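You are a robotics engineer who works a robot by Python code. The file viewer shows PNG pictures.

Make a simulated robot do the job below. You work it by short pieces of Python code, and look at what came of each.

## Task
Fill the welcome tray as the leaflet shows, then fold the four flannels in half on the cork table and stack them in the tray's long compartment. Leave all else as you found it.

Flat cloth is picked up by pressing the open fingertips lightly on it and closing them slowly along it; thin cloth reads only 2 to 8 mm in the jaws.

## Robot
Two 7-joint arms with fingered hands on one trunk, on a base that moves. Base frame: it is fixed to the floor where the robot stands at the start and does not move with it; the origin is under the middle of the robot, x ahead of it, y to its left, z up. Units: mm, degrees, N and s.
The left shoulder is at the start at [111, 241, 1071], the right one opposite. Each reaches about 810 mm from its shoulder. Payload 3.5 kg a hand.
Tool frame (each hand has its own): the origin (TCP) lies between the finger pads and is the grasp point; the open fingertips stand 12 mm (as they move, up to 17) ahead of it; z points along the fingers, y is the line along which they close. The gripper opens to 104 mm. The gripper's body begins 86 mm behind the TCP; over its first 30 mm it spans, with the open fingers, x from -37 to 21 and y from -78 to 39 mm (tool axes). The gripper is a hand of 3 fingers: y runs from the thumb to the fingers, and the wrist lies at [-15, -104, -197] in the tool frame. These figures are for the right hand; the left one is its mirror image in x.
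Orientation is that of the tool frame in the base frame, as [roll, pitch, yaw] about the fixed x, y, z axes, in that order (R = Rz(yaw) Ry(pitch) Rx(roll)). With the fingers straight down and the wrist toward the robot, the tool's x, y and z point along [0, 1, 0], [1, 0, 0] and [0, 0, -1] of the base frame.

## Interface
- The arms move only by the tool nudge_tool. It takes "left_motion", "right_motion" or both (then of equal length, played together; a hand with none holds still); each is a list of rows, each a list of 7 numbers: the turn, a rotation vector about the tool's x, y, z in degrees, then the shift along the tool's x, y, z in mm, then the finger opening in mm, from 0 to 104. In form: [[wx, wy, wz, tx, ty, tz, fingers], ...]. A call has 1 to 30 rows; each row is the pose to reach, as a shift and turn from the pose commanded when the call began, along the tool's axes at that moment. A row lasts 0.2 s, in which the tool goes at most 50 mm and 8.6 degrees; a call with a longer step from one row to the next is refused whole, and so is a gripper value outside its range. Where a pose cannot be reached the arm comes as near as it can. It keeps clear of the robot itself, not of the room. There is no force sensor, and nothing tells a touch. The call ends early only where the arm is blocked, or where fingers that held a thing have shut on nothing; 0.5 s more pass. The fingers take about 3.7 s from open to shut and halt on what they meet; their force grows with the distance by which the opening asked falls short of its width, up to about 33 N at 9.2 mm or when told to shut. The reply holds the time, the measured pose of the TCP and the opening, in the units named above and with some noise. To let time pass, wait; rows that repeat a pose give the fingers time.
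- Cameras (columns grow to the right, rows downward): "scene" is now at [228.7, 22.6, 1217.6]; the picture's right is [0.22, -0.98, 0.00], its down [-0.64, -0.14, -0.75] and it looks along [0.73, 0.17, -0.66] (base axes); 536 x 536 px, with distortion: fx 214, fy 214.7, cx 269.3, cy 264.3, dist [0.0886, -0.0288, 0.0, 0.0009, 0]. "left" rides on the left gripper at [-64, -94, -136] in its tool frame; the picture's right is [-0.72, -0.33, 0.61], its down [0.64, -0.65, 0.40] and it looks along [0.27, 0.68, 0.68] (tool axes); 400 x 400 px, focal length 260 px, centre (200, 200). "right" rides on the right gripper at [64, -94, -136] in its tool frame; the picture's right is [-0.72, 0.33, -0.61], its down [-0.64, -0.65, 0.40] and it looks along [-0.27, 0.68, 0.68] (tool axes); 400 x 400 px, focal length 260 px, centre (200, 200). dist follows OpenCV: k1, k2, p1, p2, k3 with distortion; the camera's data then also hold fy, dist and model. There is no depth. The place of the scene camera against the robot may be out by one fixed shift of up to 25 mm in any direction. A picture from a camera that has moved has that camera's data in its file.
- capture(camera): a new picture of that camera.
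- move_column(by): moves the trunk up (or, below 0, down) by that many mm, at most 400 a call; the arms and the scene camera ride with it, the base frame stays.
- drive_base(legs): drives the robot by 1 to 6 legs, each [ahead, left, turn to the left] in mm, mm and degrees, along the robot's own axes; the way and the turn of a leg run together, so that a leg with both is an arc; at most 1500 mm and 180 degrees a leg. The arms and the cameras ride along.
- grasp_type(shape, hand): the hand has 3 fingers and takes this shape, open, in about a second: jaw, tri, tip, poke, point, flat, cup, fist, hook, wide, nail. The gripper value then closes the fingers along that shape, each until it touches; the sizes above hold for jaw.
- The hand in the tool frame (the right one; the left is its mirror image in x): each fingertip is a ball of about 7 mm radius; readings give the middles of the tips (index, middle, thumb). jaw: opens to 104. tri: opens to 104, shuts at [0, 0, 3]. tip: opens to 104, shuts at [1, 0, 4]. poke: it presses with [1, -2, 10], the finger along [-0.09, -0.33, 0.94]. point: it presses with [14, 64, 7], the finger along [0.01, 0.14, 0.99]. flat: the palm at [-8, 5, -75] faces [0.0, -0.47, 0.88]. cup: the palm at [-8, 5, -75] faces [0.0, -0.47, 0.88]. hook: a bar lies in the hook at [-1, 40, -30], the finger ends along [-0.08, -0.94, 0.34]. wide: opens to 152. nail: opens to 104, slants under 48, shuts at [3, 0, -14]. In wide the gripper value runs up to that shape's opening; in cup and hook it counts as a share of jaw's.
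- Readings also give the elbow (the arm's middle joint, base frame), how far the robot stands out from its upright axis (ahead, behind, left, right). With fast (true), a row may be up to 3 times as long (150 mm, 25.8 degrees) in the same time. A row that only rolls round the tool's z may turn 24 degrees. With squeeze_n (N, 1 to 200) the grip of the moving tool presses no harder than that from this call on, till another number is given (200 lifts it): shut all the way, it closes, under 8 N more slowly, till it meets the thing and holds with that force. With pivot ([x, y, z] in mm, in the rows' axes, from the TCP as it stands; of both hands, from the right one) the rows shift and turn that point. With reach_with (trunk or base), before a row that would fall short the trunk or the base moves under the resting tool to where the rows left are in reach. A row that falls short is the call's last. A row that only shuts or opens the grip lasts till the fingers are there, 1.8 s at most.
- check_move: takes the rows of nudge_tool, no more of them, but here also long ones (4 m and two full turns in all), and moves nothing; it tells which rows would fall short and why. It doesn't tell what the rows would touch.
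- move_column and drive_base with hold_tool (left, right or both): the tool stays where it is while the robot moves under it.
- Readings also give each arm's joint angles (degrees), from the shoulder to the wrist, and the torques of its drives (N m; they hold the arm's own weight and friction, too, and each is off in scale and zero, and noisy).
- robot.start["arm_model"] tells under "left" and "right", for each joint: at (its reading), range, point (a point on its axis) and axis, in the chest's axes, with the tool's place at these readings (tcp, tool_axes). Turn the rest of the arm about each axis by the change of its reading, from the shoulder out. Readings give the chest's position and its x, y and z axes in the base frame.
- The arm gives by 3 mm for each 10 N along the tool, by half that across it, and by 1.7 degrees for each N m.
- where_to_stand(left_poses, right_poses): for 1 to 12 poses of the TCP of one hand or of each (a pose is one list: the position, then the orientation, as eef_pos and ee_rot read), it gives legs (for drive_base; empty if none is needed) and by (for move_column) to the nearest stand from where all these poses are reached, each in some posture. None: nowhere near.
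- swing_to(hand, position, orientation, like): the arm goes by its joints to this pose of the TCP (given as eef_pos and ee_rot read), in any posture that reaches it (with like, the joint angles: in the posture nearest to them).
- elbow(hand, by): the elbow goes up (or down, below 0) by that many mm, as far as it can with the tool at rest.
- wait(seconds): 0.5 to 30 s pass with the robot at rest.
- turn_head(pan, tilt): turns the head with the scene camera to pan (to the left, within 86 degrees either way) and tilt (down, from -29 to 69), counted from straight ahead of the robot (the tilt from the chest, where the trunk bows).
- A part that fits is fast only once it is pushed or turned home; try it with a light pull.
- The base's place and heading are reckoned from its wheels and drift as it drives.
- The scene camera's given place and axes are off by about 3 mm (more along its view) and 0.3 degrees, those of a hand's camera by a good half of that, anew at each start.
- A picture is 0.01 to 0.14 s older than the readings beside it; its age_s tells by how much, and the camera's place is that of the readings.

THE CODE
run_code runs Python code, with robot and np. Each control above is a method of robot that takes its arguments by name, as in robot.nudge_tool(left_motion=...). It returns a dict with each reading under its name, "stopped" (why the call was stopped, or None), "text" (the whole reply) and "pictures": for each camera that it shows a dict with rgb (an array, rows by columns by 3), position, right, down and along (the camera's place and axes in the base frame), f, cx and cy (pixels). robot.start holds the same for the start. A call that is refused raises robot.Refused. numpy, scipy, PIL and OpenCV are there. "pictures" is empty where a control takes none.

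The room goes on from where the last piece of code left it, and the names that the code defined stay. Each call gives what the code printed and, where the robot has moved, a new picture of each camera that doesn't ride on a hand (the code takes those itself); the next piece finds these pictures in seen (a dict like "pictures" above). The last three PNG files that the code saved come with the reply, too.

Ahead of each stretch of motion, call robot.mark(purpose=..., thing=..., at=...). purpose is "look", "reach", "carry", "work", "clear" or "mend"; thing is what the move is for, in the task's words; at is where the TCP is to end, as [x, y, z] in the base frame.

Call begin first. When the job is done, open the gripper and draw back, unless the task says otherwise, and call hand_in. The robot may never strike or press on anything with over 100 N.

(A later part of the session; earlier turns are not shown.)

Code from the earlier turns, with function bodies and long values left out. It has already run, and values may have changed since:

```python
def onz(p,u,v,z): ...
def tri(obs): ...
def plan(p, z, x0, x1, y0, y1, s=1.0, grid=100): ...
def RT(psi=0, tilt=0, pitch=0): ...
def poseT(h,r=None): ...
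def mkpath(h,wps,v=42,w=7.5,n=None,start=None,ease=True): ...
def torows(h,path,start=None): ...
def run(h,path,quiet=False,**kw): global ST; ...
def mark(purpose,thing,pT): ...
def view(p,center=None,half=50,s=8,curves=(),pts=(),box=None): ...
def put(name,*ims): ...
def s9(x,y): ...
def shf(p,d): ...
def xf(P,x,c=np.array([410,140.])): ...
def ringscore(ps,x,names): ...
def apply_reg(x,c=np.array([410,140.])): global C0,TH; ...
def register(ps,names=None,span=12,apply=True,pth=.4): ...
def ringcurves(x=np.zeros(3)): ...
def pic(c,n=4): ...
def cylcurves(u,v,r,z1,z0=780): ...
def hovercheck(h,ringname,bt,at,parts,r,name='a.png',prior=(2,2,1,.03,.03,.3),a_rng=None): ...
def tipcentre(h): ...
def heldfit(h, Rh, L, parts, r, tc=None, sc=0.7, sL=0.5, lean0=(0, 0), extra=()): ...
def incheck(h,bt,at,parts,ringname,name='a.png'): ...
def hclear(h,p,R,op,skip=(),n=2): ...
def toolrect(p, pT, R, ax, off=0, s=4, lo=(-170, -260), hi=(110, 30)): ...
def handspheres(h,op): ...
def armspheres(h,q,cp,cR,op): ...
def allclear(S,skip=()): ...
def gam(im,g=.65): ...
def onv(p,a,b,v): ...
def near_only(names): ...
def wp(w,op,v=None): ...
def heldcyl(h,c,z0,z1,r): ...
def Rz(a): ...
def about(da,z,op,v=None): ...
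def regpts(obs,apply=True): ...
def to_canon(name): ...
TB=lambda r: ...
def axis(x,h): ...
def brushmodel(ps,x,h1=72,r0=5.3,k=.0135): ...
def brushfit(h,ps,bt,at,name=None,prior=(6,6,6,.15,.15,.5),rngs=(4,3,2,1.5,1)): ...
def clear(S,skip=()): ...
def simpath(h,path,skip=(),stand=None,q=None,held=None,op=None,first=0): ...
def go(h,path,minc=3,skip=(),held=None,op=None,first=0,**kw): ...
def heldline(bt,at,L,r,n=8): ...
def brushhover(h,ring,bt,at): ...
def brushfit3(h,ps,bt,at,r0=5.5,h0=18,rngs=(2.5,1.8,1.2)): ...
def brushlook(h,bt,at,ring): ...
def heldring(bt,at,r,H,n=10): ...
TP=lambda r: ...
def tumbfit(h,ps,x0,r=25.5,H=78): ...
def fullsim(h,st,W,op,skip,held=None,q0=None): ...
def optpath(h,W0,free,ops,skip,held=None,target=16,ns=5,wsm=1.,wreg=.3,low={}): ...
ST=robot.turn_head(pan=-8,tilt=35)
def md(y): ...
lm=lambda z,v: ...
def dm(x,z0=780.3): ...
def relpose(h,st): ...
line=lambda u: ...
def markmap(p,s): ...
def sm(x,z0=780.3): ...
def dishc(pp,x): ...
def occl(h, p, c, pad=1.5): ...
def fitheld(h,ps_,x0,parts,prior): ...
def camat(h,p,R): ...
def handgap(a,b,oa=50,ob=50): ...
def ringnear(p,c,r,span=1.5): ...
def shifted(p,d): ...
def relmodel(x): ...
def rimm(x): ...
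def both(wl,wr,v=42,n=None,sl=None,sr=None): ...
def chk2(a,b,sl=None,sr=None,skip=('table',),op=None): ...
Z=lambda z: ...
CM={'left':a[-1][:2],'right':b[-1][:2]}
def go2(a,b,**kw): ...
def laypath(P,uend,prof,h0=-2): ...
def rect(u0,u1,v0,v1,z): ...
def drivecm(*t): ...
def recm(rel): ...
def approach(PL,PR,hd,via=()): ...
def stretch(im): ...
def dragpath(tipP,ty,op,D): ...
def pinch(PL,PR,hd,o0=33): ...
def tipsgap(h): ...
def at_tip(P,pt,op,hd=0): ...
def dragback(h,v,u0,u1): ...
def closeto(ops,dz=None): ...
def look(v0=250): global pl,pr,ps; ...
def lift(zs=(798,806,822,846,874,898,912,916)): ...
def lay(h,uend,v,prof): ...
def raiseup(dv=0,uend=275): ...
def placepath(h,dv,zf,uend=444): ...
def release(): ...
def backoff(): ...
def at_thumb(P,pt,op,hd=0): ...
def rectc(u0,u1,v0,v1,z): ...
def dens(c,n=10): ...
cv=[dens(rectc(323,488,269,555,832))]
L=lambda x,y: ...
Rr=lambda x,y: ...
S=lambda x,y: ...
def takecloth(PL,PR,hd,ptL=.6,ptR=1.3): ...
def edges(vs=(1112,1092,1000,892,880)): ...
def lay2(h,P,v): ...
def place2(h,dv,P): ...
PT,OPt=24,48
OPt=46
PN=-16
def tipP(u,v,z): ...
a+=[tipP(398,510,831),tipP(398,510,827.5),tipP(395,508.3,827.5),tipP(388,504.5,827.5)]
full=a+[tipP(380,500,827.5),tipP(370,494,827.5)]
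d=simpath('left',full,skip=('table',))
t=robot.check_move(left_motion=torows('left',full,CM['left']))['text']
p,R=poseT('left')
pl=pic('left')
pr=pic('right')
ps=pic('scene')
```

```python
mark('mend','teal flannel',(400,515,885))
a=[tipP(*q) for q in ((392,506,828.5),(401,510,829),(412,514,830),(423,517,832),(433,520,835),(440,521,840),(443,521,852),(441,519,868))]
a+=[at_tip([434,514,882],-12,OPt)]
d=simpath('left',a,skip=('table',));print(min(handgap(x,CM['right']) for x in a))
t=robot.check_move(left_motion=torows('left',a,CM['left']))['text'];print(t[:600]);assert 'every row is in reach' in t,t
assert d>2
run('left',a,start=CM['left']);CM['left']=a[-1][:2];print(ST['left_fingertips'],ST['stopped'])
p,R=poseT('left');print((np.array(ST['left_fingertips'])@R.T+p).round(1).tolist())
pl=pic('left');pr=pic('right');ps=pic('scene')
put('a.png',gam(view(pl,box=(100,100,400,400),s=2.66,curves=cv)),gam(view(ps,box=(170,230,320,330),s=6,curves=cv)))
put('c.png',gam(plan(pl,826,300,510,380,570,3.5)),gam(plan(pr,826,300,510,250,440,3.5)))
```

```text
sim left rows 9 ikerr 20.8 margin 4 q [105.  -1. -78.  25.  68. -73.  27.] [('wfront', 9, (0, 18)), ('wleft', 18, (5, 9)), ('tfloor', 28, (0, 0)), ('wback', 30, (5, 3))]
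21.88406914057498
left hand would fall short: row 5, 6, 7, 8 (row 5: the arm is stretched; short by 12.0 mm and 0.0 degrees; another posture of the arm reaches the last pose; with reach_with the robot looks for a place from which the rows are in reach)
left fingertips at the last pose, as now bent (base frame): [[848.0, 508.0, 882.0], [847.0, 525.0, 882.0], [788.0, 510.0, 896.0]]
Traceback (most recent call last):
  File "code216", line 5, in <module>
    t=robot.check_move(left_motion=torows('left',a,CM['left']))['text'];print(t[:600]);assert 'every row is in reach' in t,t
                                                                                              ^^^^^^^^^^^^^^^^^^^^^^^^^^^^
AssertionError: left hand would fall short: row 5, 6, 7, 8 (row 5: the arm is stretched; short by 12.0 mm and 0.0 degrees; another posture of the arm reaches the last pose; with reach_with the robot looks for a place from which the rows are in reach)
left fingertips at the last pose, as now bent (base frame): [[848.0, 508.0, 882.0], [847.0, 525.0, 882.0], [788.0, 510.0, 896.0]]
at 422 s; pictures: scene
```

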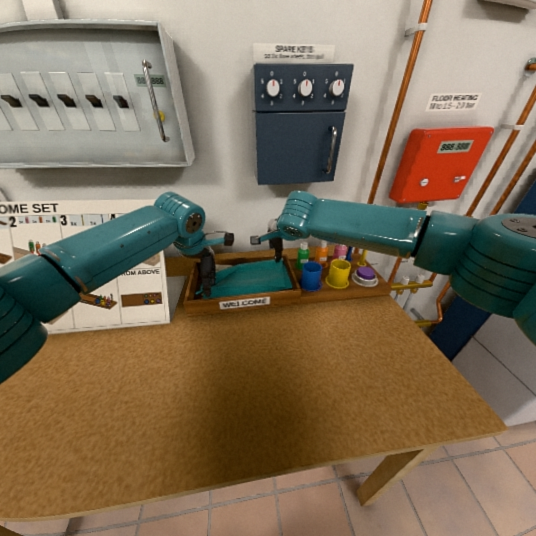

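```python
def tipQ(u,v,z,pt,op=None): return at_tip([u,v-2.5,z],pt,op or OPt)
a=[tipQ(*q) for q in ((392,506,828.5,-15.5),(401,510,829,-14),(412,514,830,-12),(423,517,832,-9.5),(433,520,835,-7),(440,521,840,-5),(444,521,852,-3),(444,519,870,0),(438,514,888,3))]
d=simpath('left',a,skip=('table',));print(min(handgap(x,CM['right']) for x in a))
t=robot.check_move(left_motion=torows('left',a,CM['left']))['text'];print(t[:600]);assert 'every row is in reach' in t,t
assert d>2
run('left',a,start=CM['left']);CM['left']=a[-1][:2];print(ST['left_fingertips'],ST['stopped'])
p,R=poseT('left');print((np.array(ST['left_fingertips'])@R.T+p).round(1).tolist())
pl=pic('left');pr=pic('right');ps=pic('scene')
put('a.png',gam(view(pl,box=(100,100,400,400),s=2.66,curves=cv)),gam(view(ps,box=(170,230,320,330),s=6,curves=cv)))
put('c.png',gam(plan(pl,826,300,510,380,570,3.5)),gam(plan(pr,826,300,510,250,440,3.5)))
```

```text
sim left rows 9 ikerr 0.0 margin 31 q [100.  15. -80.  61.  52. -68.  50.] [('wfront', 9, (0, 18)), ('wleft', 18, (5, 9)), ('tfloor', 28, (0, 0)), ('wback', 34, (5, 2))]
21.61001670424136
every row is in reach
left fingertips at the last pose, as now bent (base frame): [[852.0, 506.0, 888.0], [851.0, 523.0, 888.0], [791.0, 508.0, 886.0]]
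t 424.1 left stopped None T [407.7 511.7 890.1] open 45.4 q [100.5, 14.6, -80.7, 60.5, 52.7, -68.5, 50.2] chest [-241.1  420.9 1080.8] ('err', array([-0.1,  0.2, -0.3]), np.float64(0.51))
[[-6.0, 30.2, 4.0], [11.4, 29.2, 4.0], [-0.2, -30.5, 3.1]] None
[[438.1, 505.7, 887.5], [437.1, 523.1, 887.6], [377.4, 511.6, 885.6]]
box (100, 100, 400, 400) s 2.66
box (170, 230, 320, 330) s 6
at 424 s; pictures: scene, a.png, c.png
```

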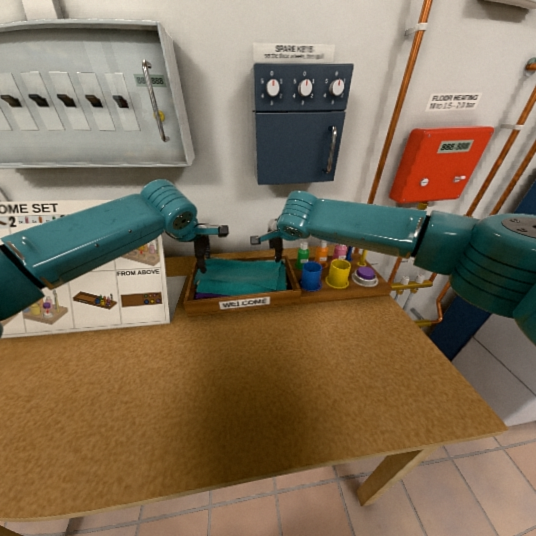

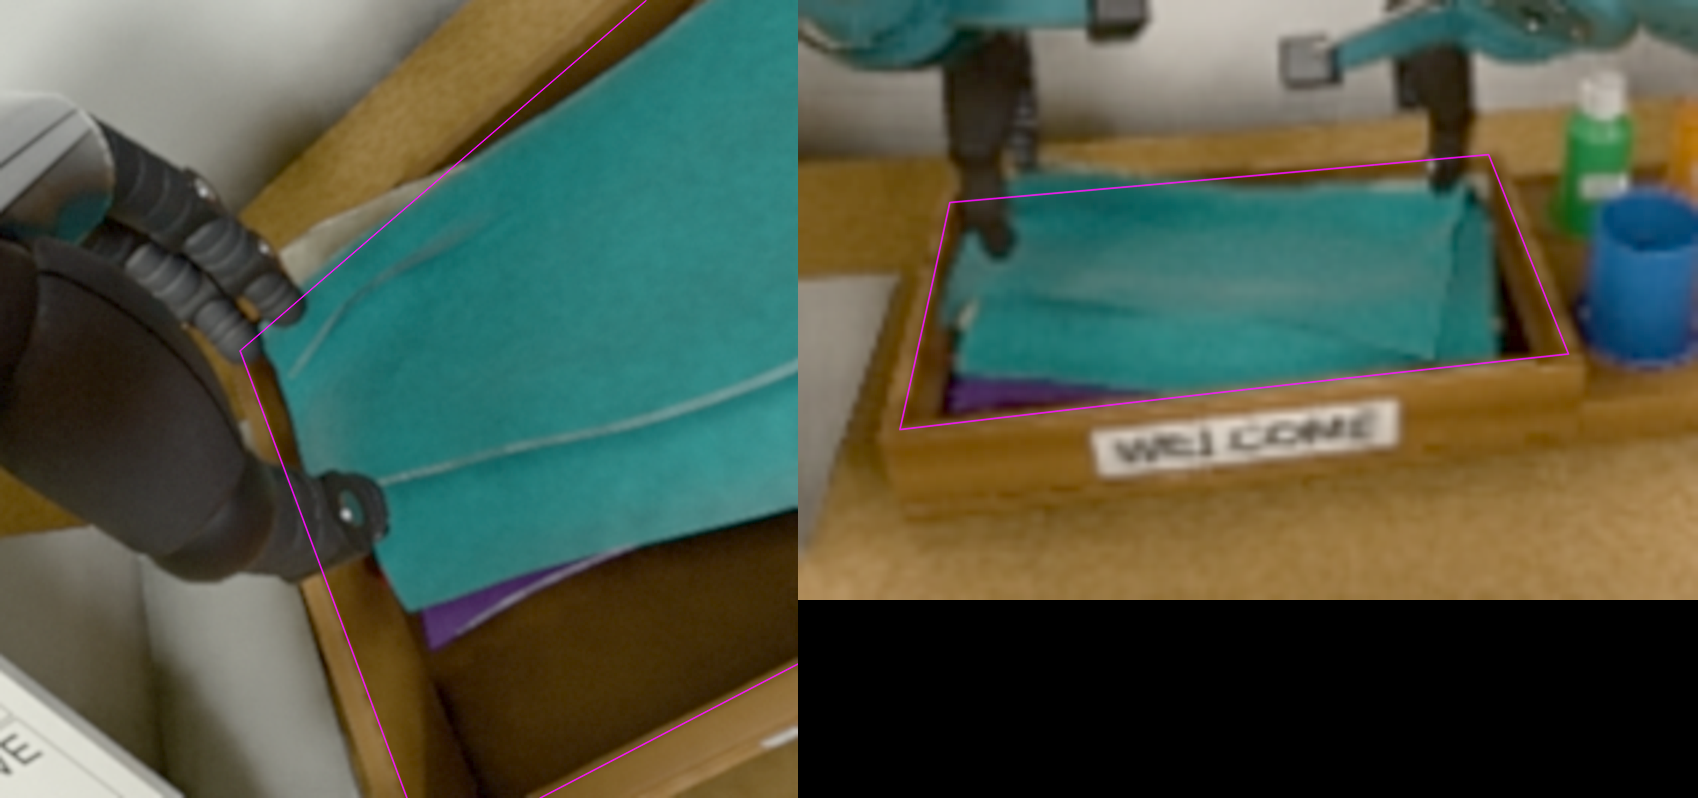

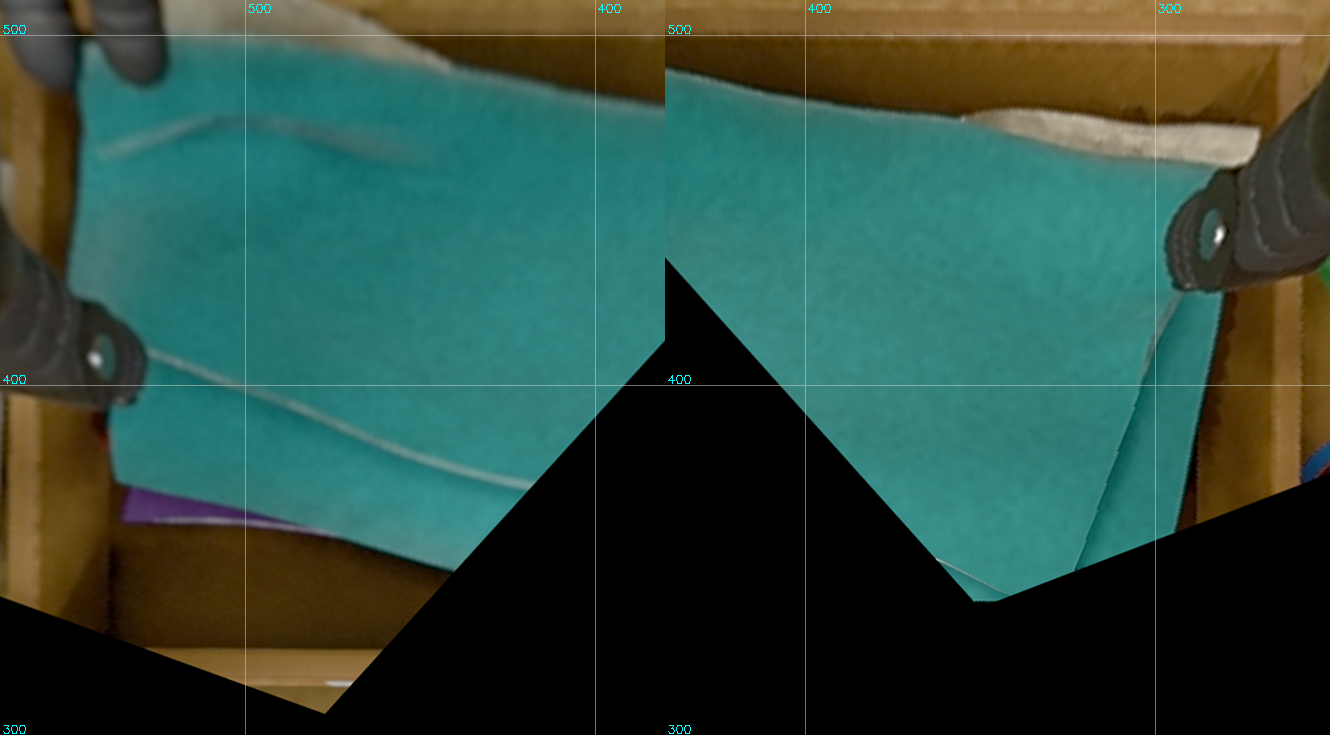

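```python
put('a.png',gam(view(pl,box=(0,0,400,400),s=2.2,curves=cv)),gam(view(pr,box=(0,0,400,400),s=2.2,curves=cv)))
put('b.png',gam(view(ps,box=(180,245,310,315),s=11)))
print(pl['position'],pr['position'],ps['position'])
```

```text
box (0, 0, 400, 400) s 2.2
box (0, 0, 400, 400) s 2.2
box (180, 245, 310, 315) s 11
[ 307.1  447.8 1021.4] [ 303.4  376.2 1000.4] [ -91.   412.1 1218. ]
at 424 s; pictures: a.png, b.png
```

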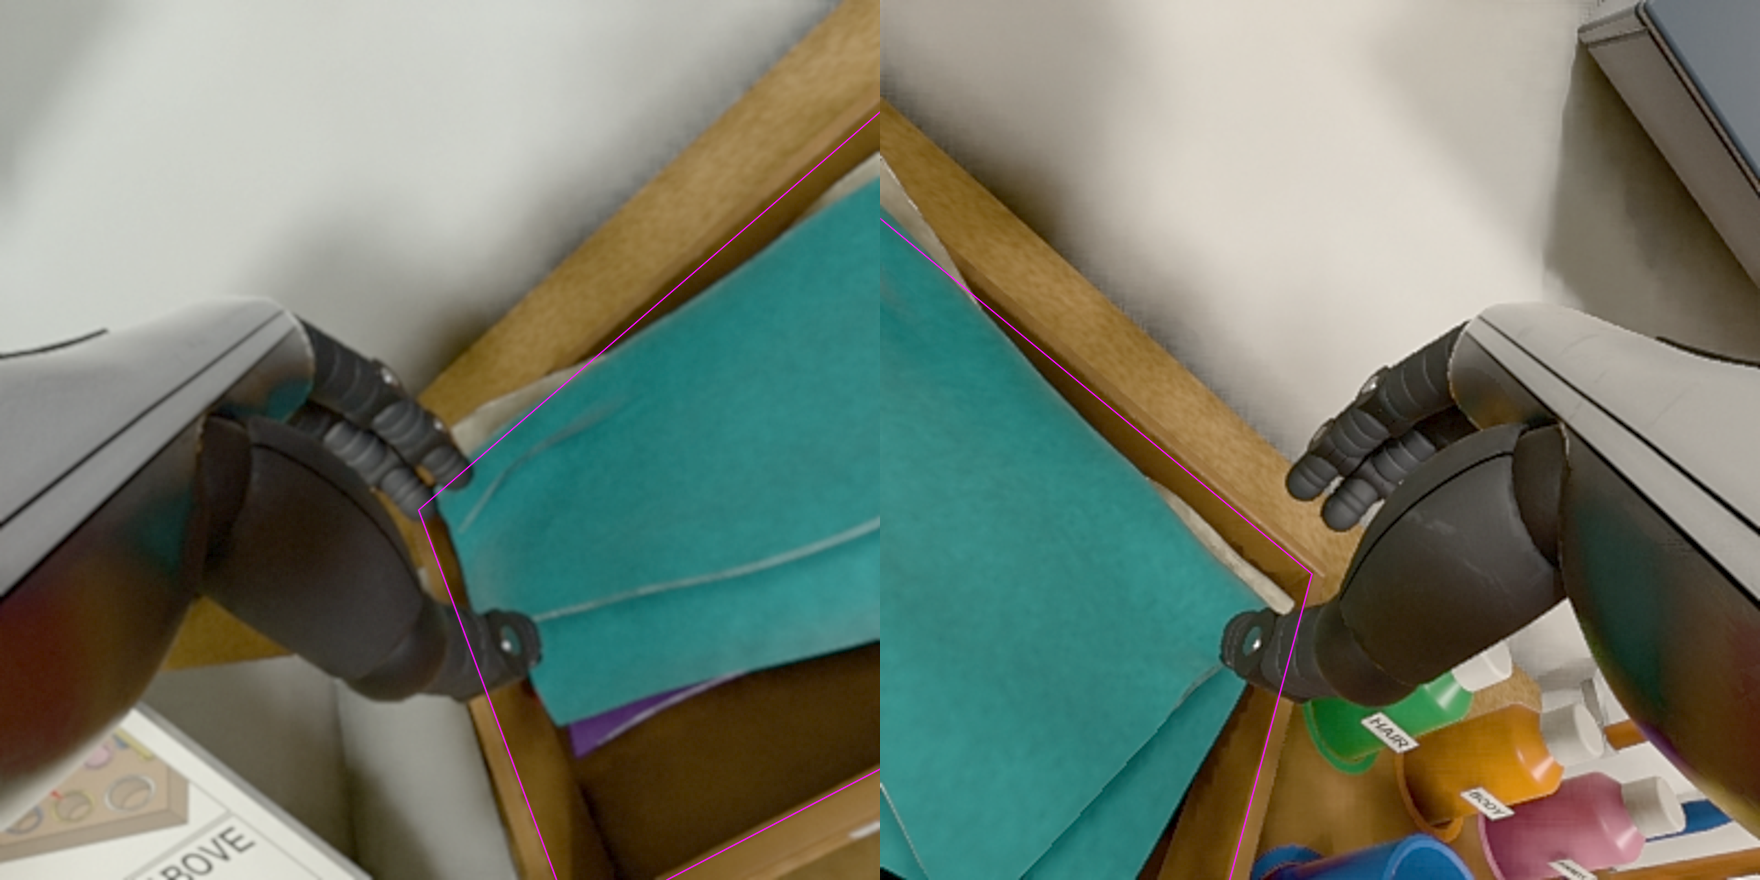

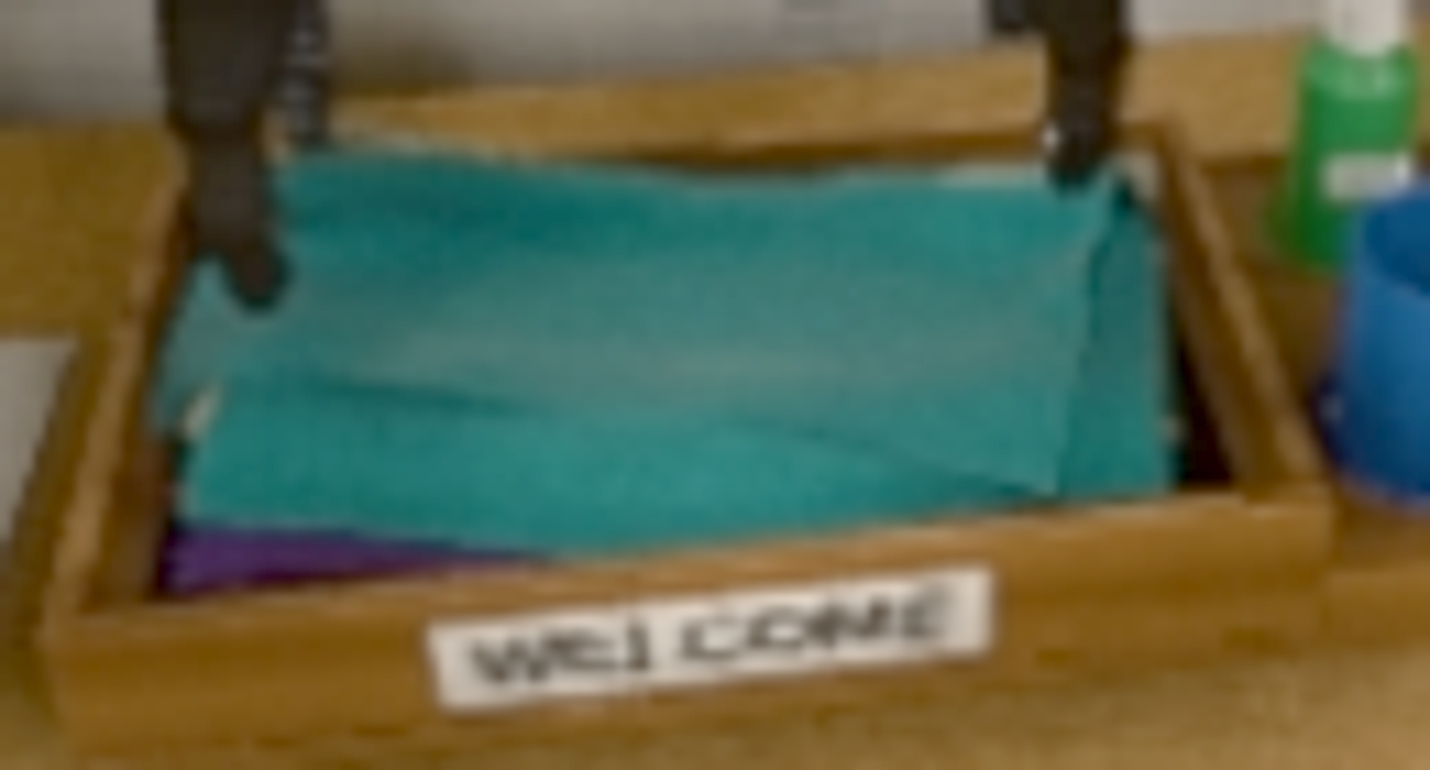

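```python
mark('mend','flannel stack',(432,505,848))
PT,OP2=27,74
a=mkpath('left',[at_thumb([412,507,874],19,66)+(26,),at_thumb([424,505,852],PT,OP2)+(16,),at_thumb([424,505,836],PT,OP2)+(12,)],start=CM['left'])
a+=[at_thumb([424-du,505,z],PT,OP2) for du,z in ((0,828),(0,823.5),(4,823.3),(12,823.2),(21,823.2),(28,823.2),(31,823.2))]
for x in a[:8]:
    print((np.array([[0,x[2]/2+7,4],[0,-x[2]/2-7,3]])@x[1].T+x[0]).round().tolist(),round(x[2]))
d=simpath('left',a,skip=('table',));print(min(handgap(x,CM['right']) for x in a))
t=robot.check_move(left_motion=torows('left',a,CM['left']))['text'];print(t[:300]);assert 'every row is in reach' in t,t
assert d>2
run('left',a,start=CM['left']);CM['left']=a[-1][:2];print(ST['left_fingertips'],ST['stopped'])
p,R=poseT('left');print((np.array(ST['left_fingertips'])@R.T+p).round(1).tolist())
pl=pic('left');pr=pic('right');ps=pic('scene')
put('a.png',gam(view(pl,box=(100,100,400,400),s=2.66,curves=cv)),gam(view(ps,box=(170,230,320,330),s=6,curves=cv)))
put('c.png',gam(plan(pl,826,300,510,380,570,3.5)),gam(plan(pr,826,300,510,250,440,3.5)))
```

```text
[[451.0, 510.0, 890.0], [387.0, 510.0, 884.0]] 50
[[472.0, 509.0, 894.0], [401.0, 509.0, 879.0]] 58
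[[488.0, 507.0, 899.0], [412.0, 507.0, 874.0]] 66
[[500.0, 505.0, 895.0], [422.0, 505.0, 860.0]] 71
[[503.0, 505.0, 886.0], [424.0, 505.0, 847.0]] 74
[[503.0, 505.0, 878.0], [424.0, 505.0, 839.0]] 74
[[503.0, 505.0, 875.0], [424.0, 505.0, 836.0]] 74
[[503.0, 505.0, 867.0], [424.0, 505.0, 828.0]] 74
 sim left rows 14 ikerr 0.0 margin 37 q [ 84.  19. -77.  74.  12. -58.  72.] [('wback', 22, (10, 0)), ('tfloor', 23, (10, 18)), ('wleft', 40, (10, 9)), ('wfront', 44, (13, 22))]
26.64838894854236
every row is in reach
left fingertips at the last pose, as now bent (base frame): [[874.0, 501.0, 855.0], [873.0, 518.0, 855.0], [819.0, 503.0, 829.0]]
t 427.4 left stopped None T [431.2 505.4 847.7] open 74.5 q [91.1, 19.6, -87.6, 73.8, 16.4, -56.8, 78.5] chest [-241.3  420.8 1080.5] ('err', array([0.3, 0.4, 2. ]), np.float64(0.31))
[[-5.3, 43.8, 3.2], [10.7, 43.5, 3.7], [0.3, -43.7, 3.1]] None
[[471.8, 500.1, 864.6], [471.7, 516.1, 864.0], [393.6, 505.7, 825.2]]
box (100, 100, 400, 400) s 2.66
box (170, 230, 320, 330) s 6
at 427 s; pictures: scene, a.png, c.png
```

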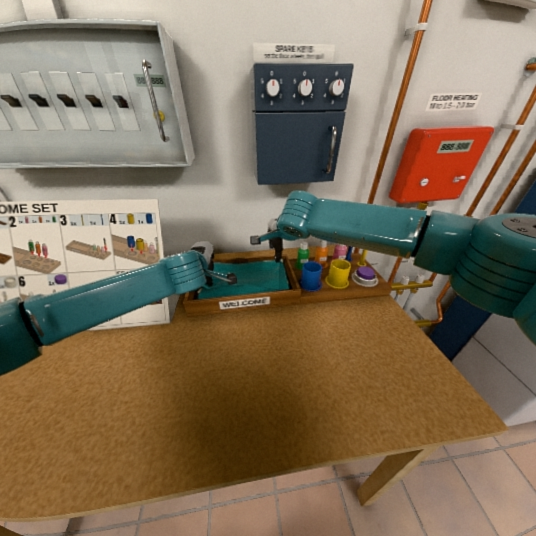

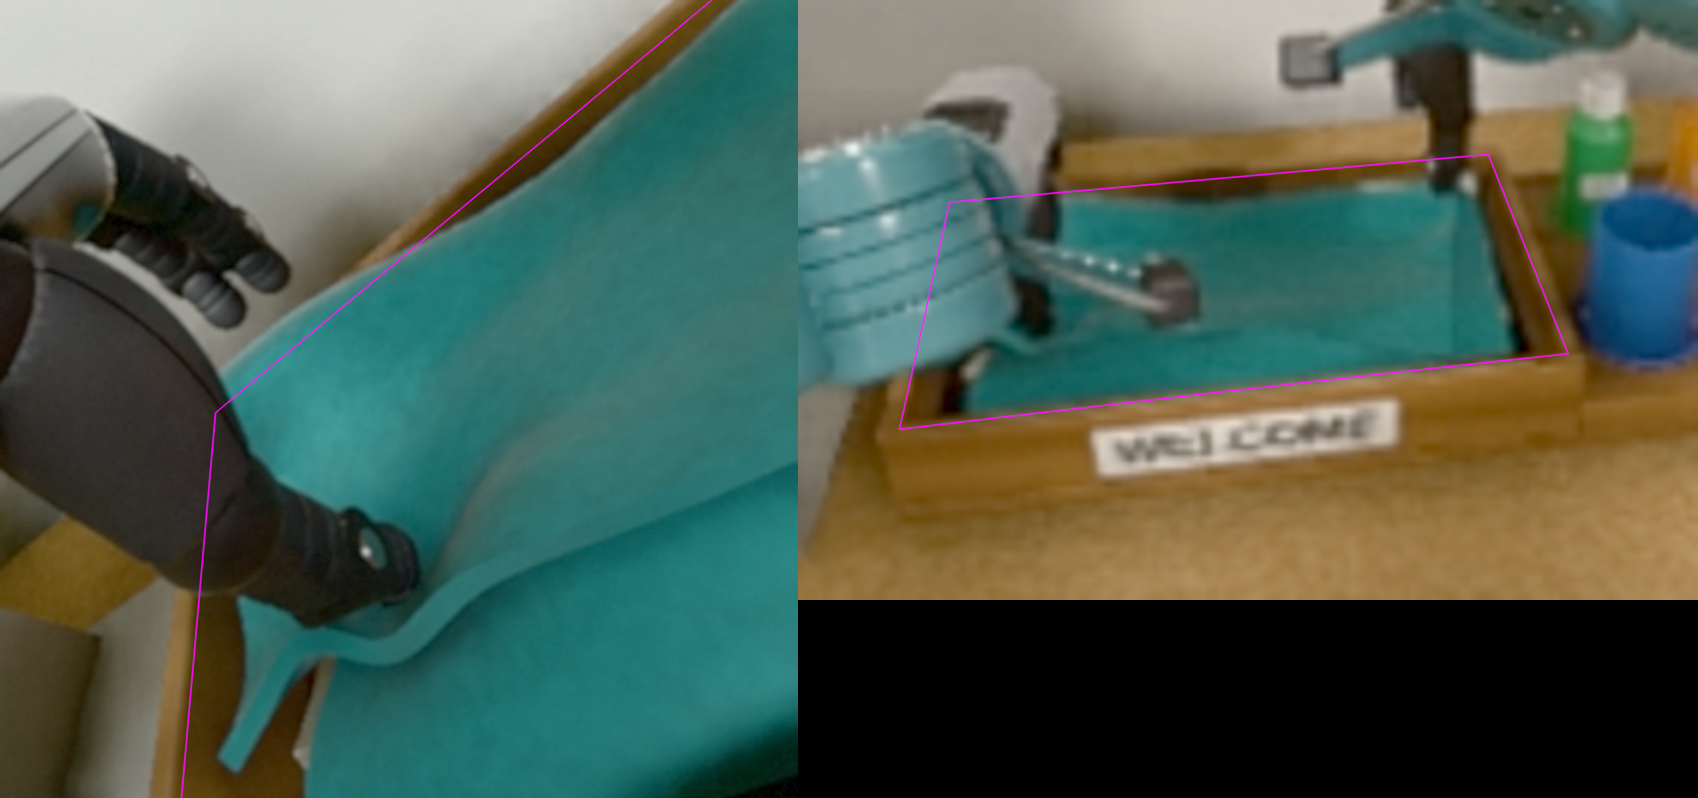

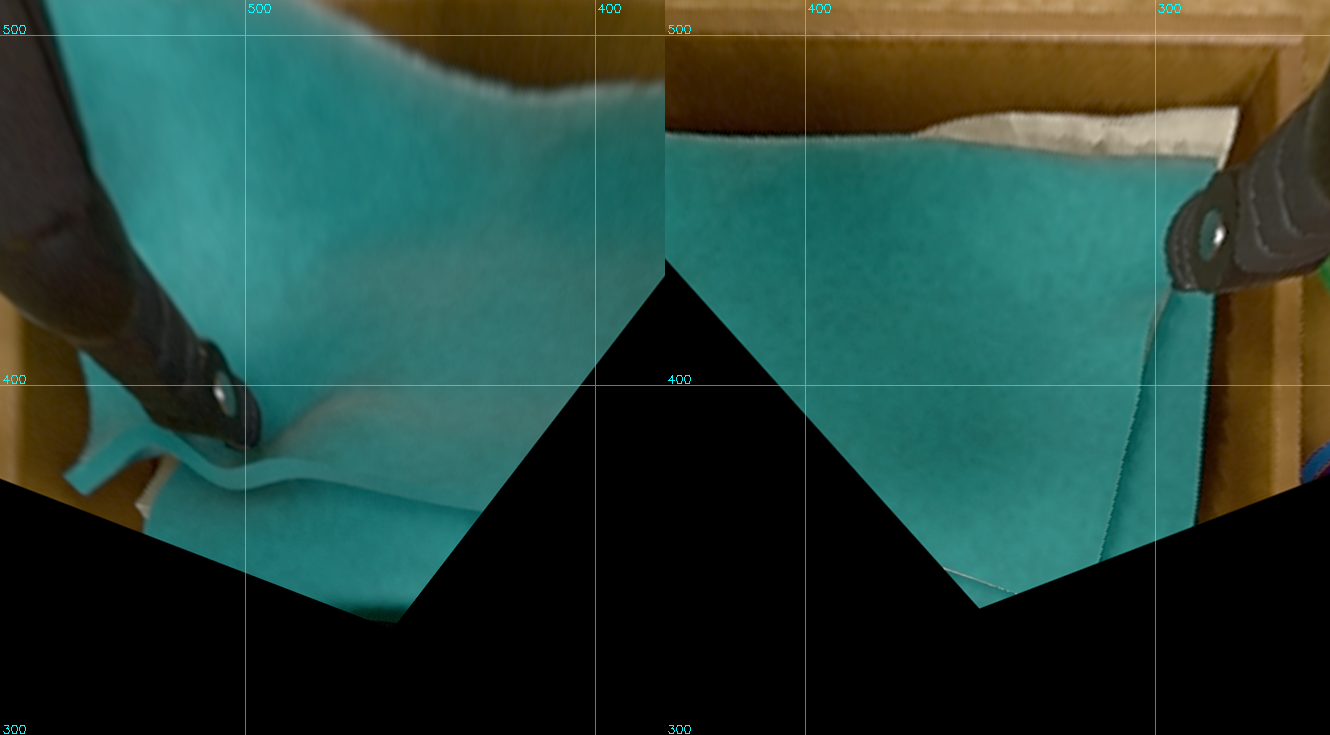

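```python
mark('mend','teal flannel',(384,510,882))
a=[at_thumb([393,505,z],PT,OP2) for z in (828,838,853)]
a+=mkpath('left',[at_thumb([378,508,872],14,60)+(24,),(np.array([384,510,882.]),RT(6,0,1),46,16)],start=a[-1][:2])
for x in a:
    print((np.array([[0,x[2]/2+7,4],[0,-x[2]/2-7,3]])@x[1].T+x[0]).round().tolist(),round(x[2]))
d=simpath('left',a,skip=('table',));print(min(handgap(x,CM['right']) for x in a))
t=robot.check_move(left_motion=torows('left',a,CM['left']))['text'];print(t[:30]);assert 'every row is in reach' in t,t
assert d>2
run('left',a,start=CM['left']);CM['left']=a[-1][:2];print(ST['left_fingertips'],ST['stopped'])
pl=pic('left');pr=pic('right');ps=pic('scene')
put('a.png',gam(view(pl,box=(100,100,400,400),s=3)),gam(view(ps,box=(180,245,260,315),s=11)))
put('c.png',gam(plan(pl,826,300,510,380,570,3.5)),gam(plan(pr,826,300,510,250,440,3.5)))
```

```text
[[472.0, 505.0, 867.0], [393.0, 505.0, 828.0]] 74
[[472.0, 505.0, 877.0], [393.0, 505.0, 838.0]] 74
[[472.0, 505.0, 892.0], [393.0, 505.0, 853.0]] 74
[[468.0, 506.0, 892.0], [390.0, 506.0, 859.0]] 71
[[458.0, 507.0, 891.0], [383.0, 507.0, 868.0]] 64
[[446.0, 509.0, 887.0], [375.0, 508.0, 873.0]] 58
[[432.0, 511.0, 883.0], [366.0, 507.0, 876.0]] 52
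[[420.0, 513.0, 880.0], [358.0, 507.0, 878.0]] 48
[[414.0, 513.0, 879.0], [354.0, 507.0, 878.0]] 46
 sim left rows 9 ikerr 0.0 margin 39 q [ 98.  16. -78.  67.  48. -76.  59.] [('tfloor', 27, (0, 18)), ('wback', 30, (0, 0)), ('wleft', 41, (0, 20)), ('wfront', 46, (0, 21))]
18.94523604895059
every row is in reach
left fin
t 429.7 left stopped None T [383.8 510.1 881.9] open 45.4 q [99.8, 15.8, -81.6, 67.1, 50.5, -74.9, 60.4] chest [-241.4  420.9 1081.3] ('err', array([-0.2,  0.1, -0.1]), np.float64(0.23))
[[-5.9, 29.1, 4.0], [10.8, 29.9, 4.5], [-0.1, -30.7, 2.5]] None
box (100, 100, 400, 400) s 3
box (180, 245, 260, 315) s 11
at 430 s; pictures: scene, a.png, c.png
```

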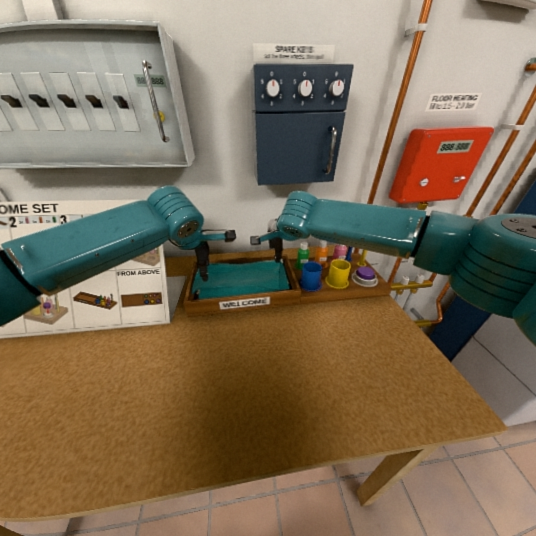

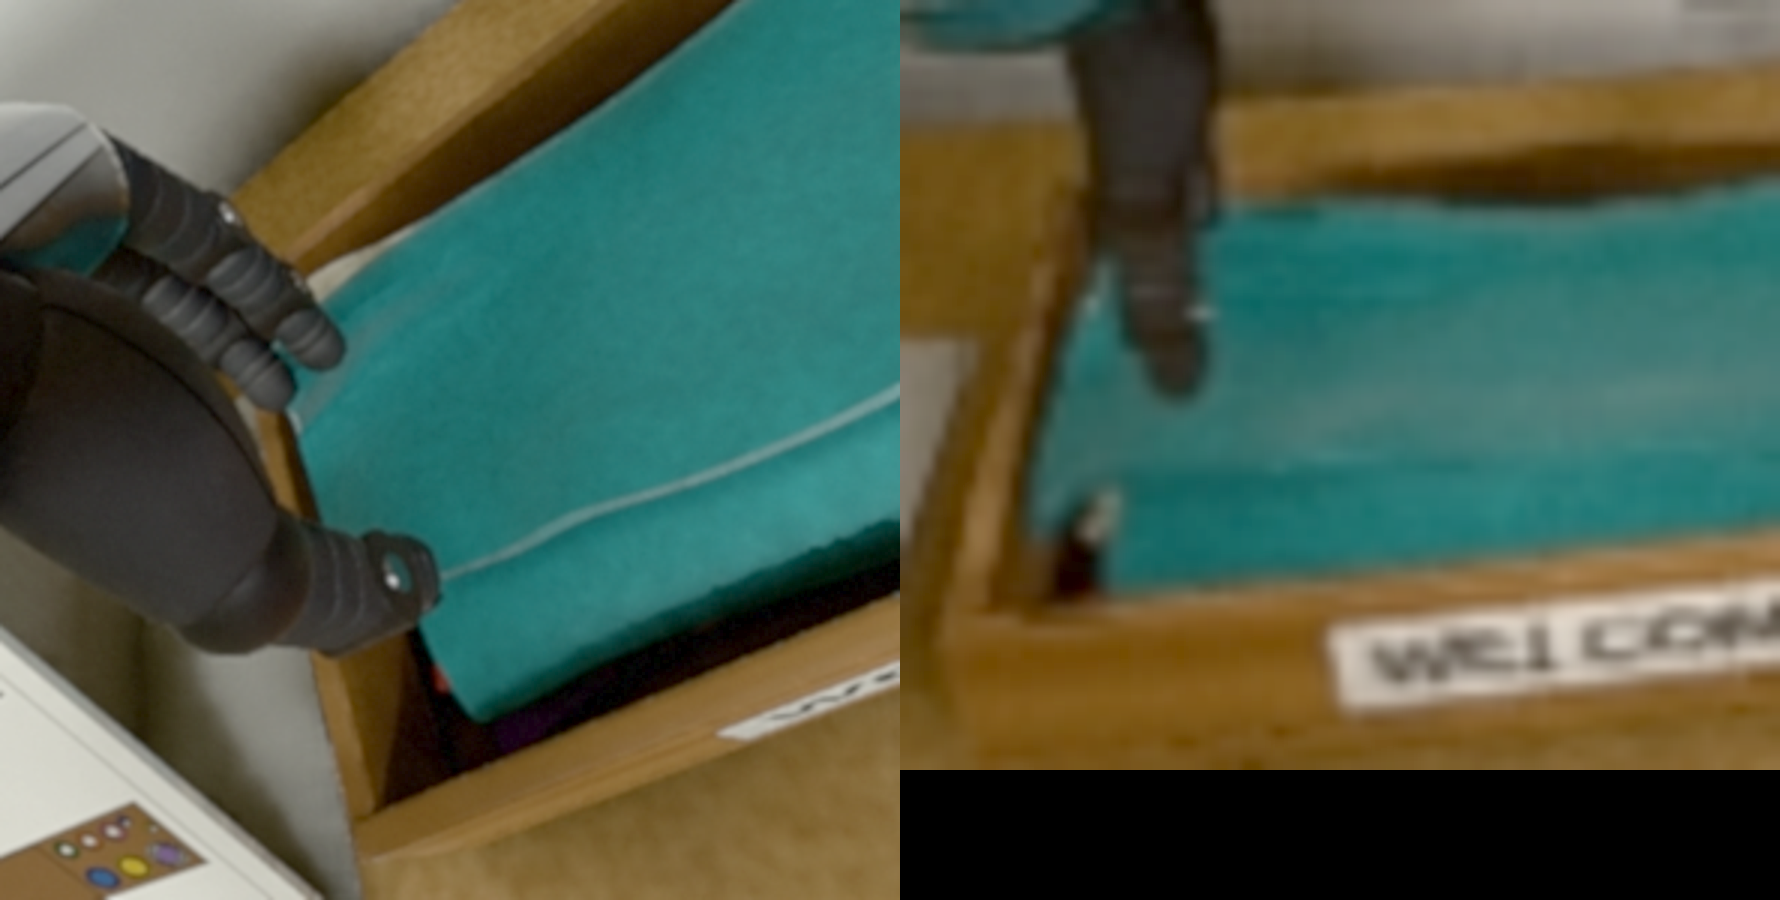

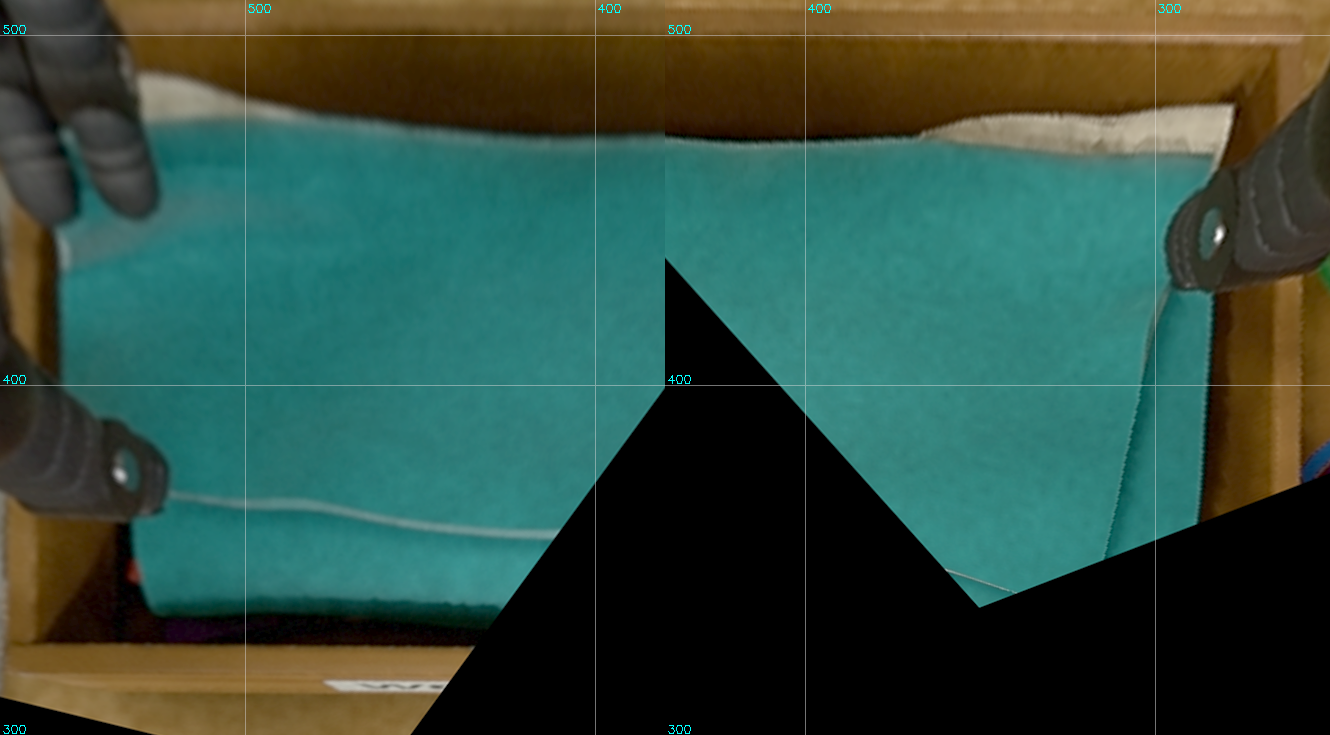

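```python
Le=np.array([(445,578),(500,556),(560,522),(640,497),(720,470),(800,435),(890,395)])/3+100
for sx,sy in ((1130,480),(1200,475),(1300,465),(1450,458)):
    for z in (822,826,830,834,838):
        P=onz(ps,180+(sx-900)/11,245+sy/11,z);E=np.array([onz(pl,x,y,z) for x,y in Le])
        print(sx,z,P.round(1),np.interp(P[1],E[::-1,1],E[::-1,0]).round(1))
print(tri([(pl,100+423/3,100+628/3),(ps,180+(1108-900)/11,245+560/11)]))
print(onz(ps,180+(1035-900)/11,245+535/11,822),onz(ps,180+(1035-900)/11,245+535/11,828))
```

```text
1130 822 [378.8 529.4 822. ] 369.7
1130 826 [374.1 528.2 826. ] 368.1
1130 830 [369.3 527.  830. ] 366.6
1130 834 [364.6 525.8 834. ] 365.0
1130 838 [359.9 524.7 838. ] 363.5
1200 822 [377.8 512.5 822. ] 368.6
1200 826 [373.1 511.4 826. ] 367.1
1200 830 [368.4 510.4 830. ] 365.6
1200 834 [363.6 509.4 834. ] 364.2
1200 838 [358.9 508.4 838. ] 362.7
1300 822 [377.5 488.1 822. ] 368.1
1300 826 [372.8 487.3 826. ] 366.6
1300 830 [368.1 486.5 830. ] 365.1
1300 834 [363.4 485.8 834. ] 363.6
1300 838 [358.6 485.  838. ] 362.1
1450 822 [374.  450.9 822. ] 361.6
1450 826 [369.3 450.5 826. ] 360.2
1450 830 [364.6 450.1 830. ] 358.8
1450 834 [360.  449.7 834. ] 357.4
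1450 838 [355.3 449.3 838. ] 356.0
(array([363.7, 536.7, 811.4]), [2.0, 2.0])
[362.2 549.8 822. ] [355.4 547.7 828. ]
at 430 s; pictures: none, as the robot has not moved
```

```python
mark('mend','teal flannel',(392,510,829))
HD=8;F=np.array([402,513,824.8])
a=[at_tip([406,513,866],0,43,HD),at_tip([402,513,850],-2,41,HD),at_tip([402,513,836],-2,41,HD),at_tip([402,513,828],-2,41,HD),at_tip(F,-2,41,HD)]
d=simpath('left',a,skip=('table',));print(min(handgap(x,CM['right']) for x in a))
t=robot.check_move(left_motion=torows('left',a,CM['left']))['text'];print(t[:30]);assert 'every row is in reach' in t,t
assert d>2
run('left',a,start=CM['left']);CM['left']=a[-1][:2]
p,R=poseT('left');print((np.array(ST['left_fingertips'])@R.T+p).round(1).tolist())
pl0=pic('left')
put('a.png',gam(view(pl0,box=(150,150,350,350),s=4)),gam(plan(pl0,822,310,470,420,570,5)))
```

```text
sim left rows 5 ikerr 0.0 margin 38 q [ 96.  15. -84.  65.  50. -73.  63.] [('wfront', 12, (4, 20)), ('wleft', 21, (4, 11)), ('tfloor', 25, (4, 0)), ('leaflet', 49, (1, 31))]
13.33484275809166
every row is in reach
left fin
t 431.0 left stopped None T [374.9 509.8 831.3] open 41.5 q [96.2, 15.2, -84.0, 65.5, 50.2, -72.8, 63.5] chest [-241.4  421.  1080.6] ('err', array([-0. ,  0.6,  1.5]), np.float64(0.14))
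[[402.0, 507.4, 825.9], [401.6, 525.1, 826.5], [346.3, 505.5, 829.4]]
box (150, 150, 350, 350) s 4
at 431 s; pictures: scene, a.png
```

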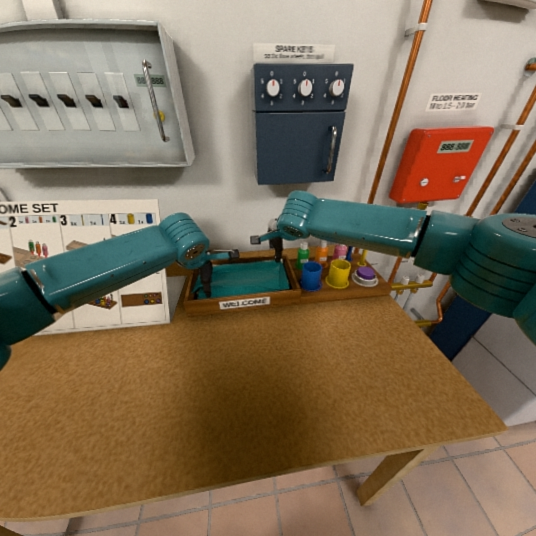

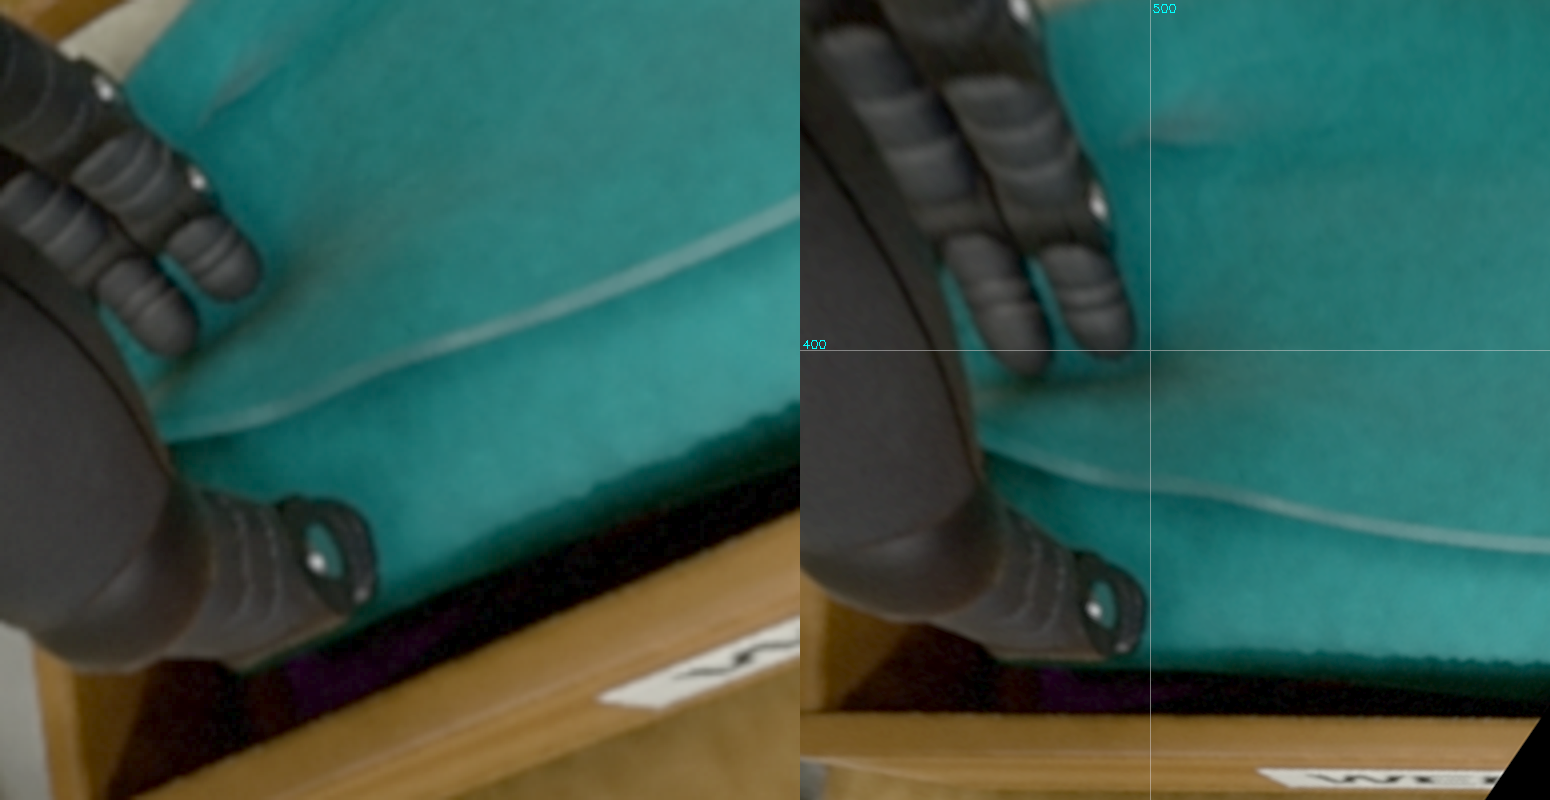

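```python
ps=pic('scene',8);pr=pic('right')
Le=np.array([(170,440),(250,420),(310,397),(380,365),(470,338),(560,305),(680,255),(795,208)])/4+150
cs=[np.array([onz(pl0,x,y,z) for x,y in Le]) for z in (820,828,836)]
f=lambda im:np.clip((im.astype(float)-im[350:600,200:800].mean((0,1)))*3+128,0,255).astype(np.uint8)
i0=gam(view(ps,box=(185,265,245,305),s=14));i1=gam(view(ps,box=(185,265,245,305),s=14,curves=cs))
put('a.png',f(i0),i1)
```

```text
box (185, 265, 245, 305) s 14
box (185, 265, 245, 305) s 14
at 431 s; pictures: a.png
```

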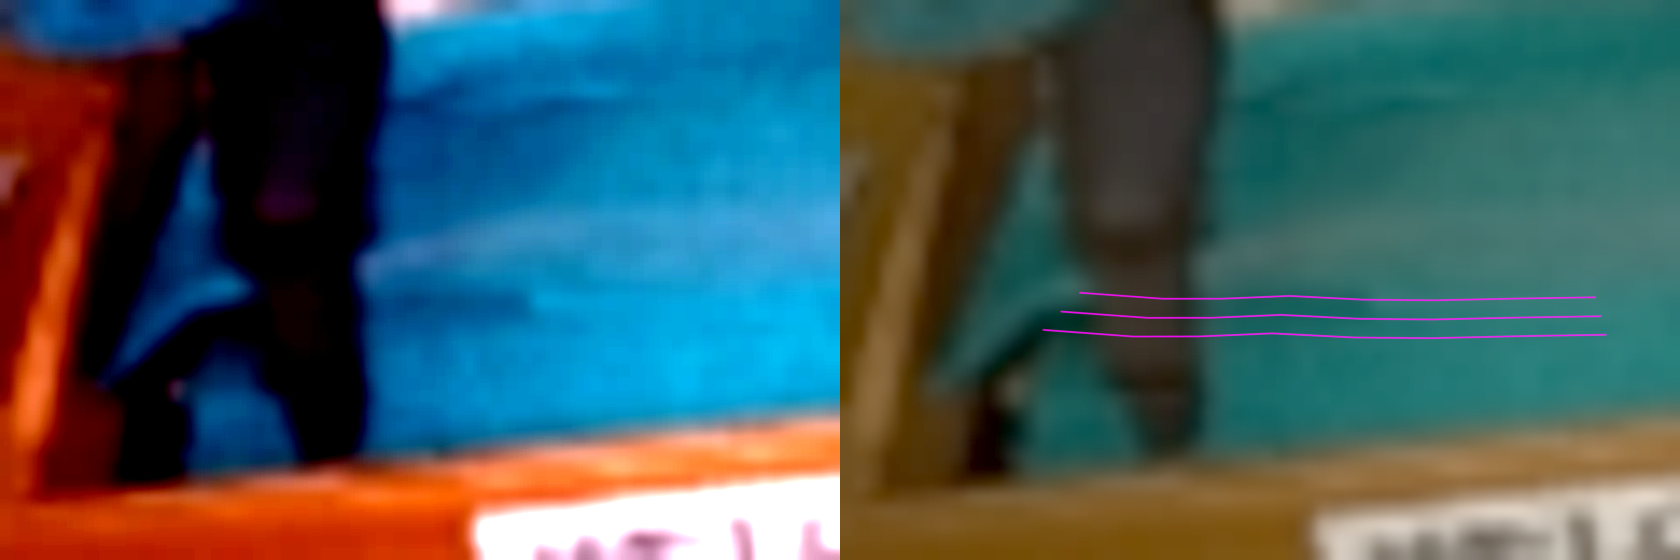

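```python
a=[at_tip(F+[0,0,.4],-1,o,HD) for o in (37,33,29,25,21,17)]
run('left',a,start=CM['left'],squeeze_n=25);CM['left']=a[-1][:2];print(ST['stopped'])
p,R=poseT('left');print((np.array(ST['left_fingertips'])@R.T+p).round(1).tolist())
pl=pic('left');ps=pic('scene')
put('a.png',gam(view(pl,box=(150,150,350,350),s=4)),gam(plan(pl,822,310,470,420,570,5)))
put('b.png',gam(view(ps,box=(185,255,265,305),s=12)))
```

```text
t 432.8 left stopped None T [385.7 510.6 831. ] open 15.4 q [96.1, 13.7, -83.8, 61.9, 49.9, -71.2, 61.8] chest [-241.7  420.9 1080.6] ('err', array([-1. , -0.3,  1.5]), np.float64(0.22))
None
[[399.3, 508.0, 827.4], [396.8, 523.2, 828.2], [376.4, 508.8, 830.0]]
box (150, 150, 350, 350) s 4
box (185, 255, 265, 305) s 12
at 433 s; pictures: scene, a.png, b.png
```

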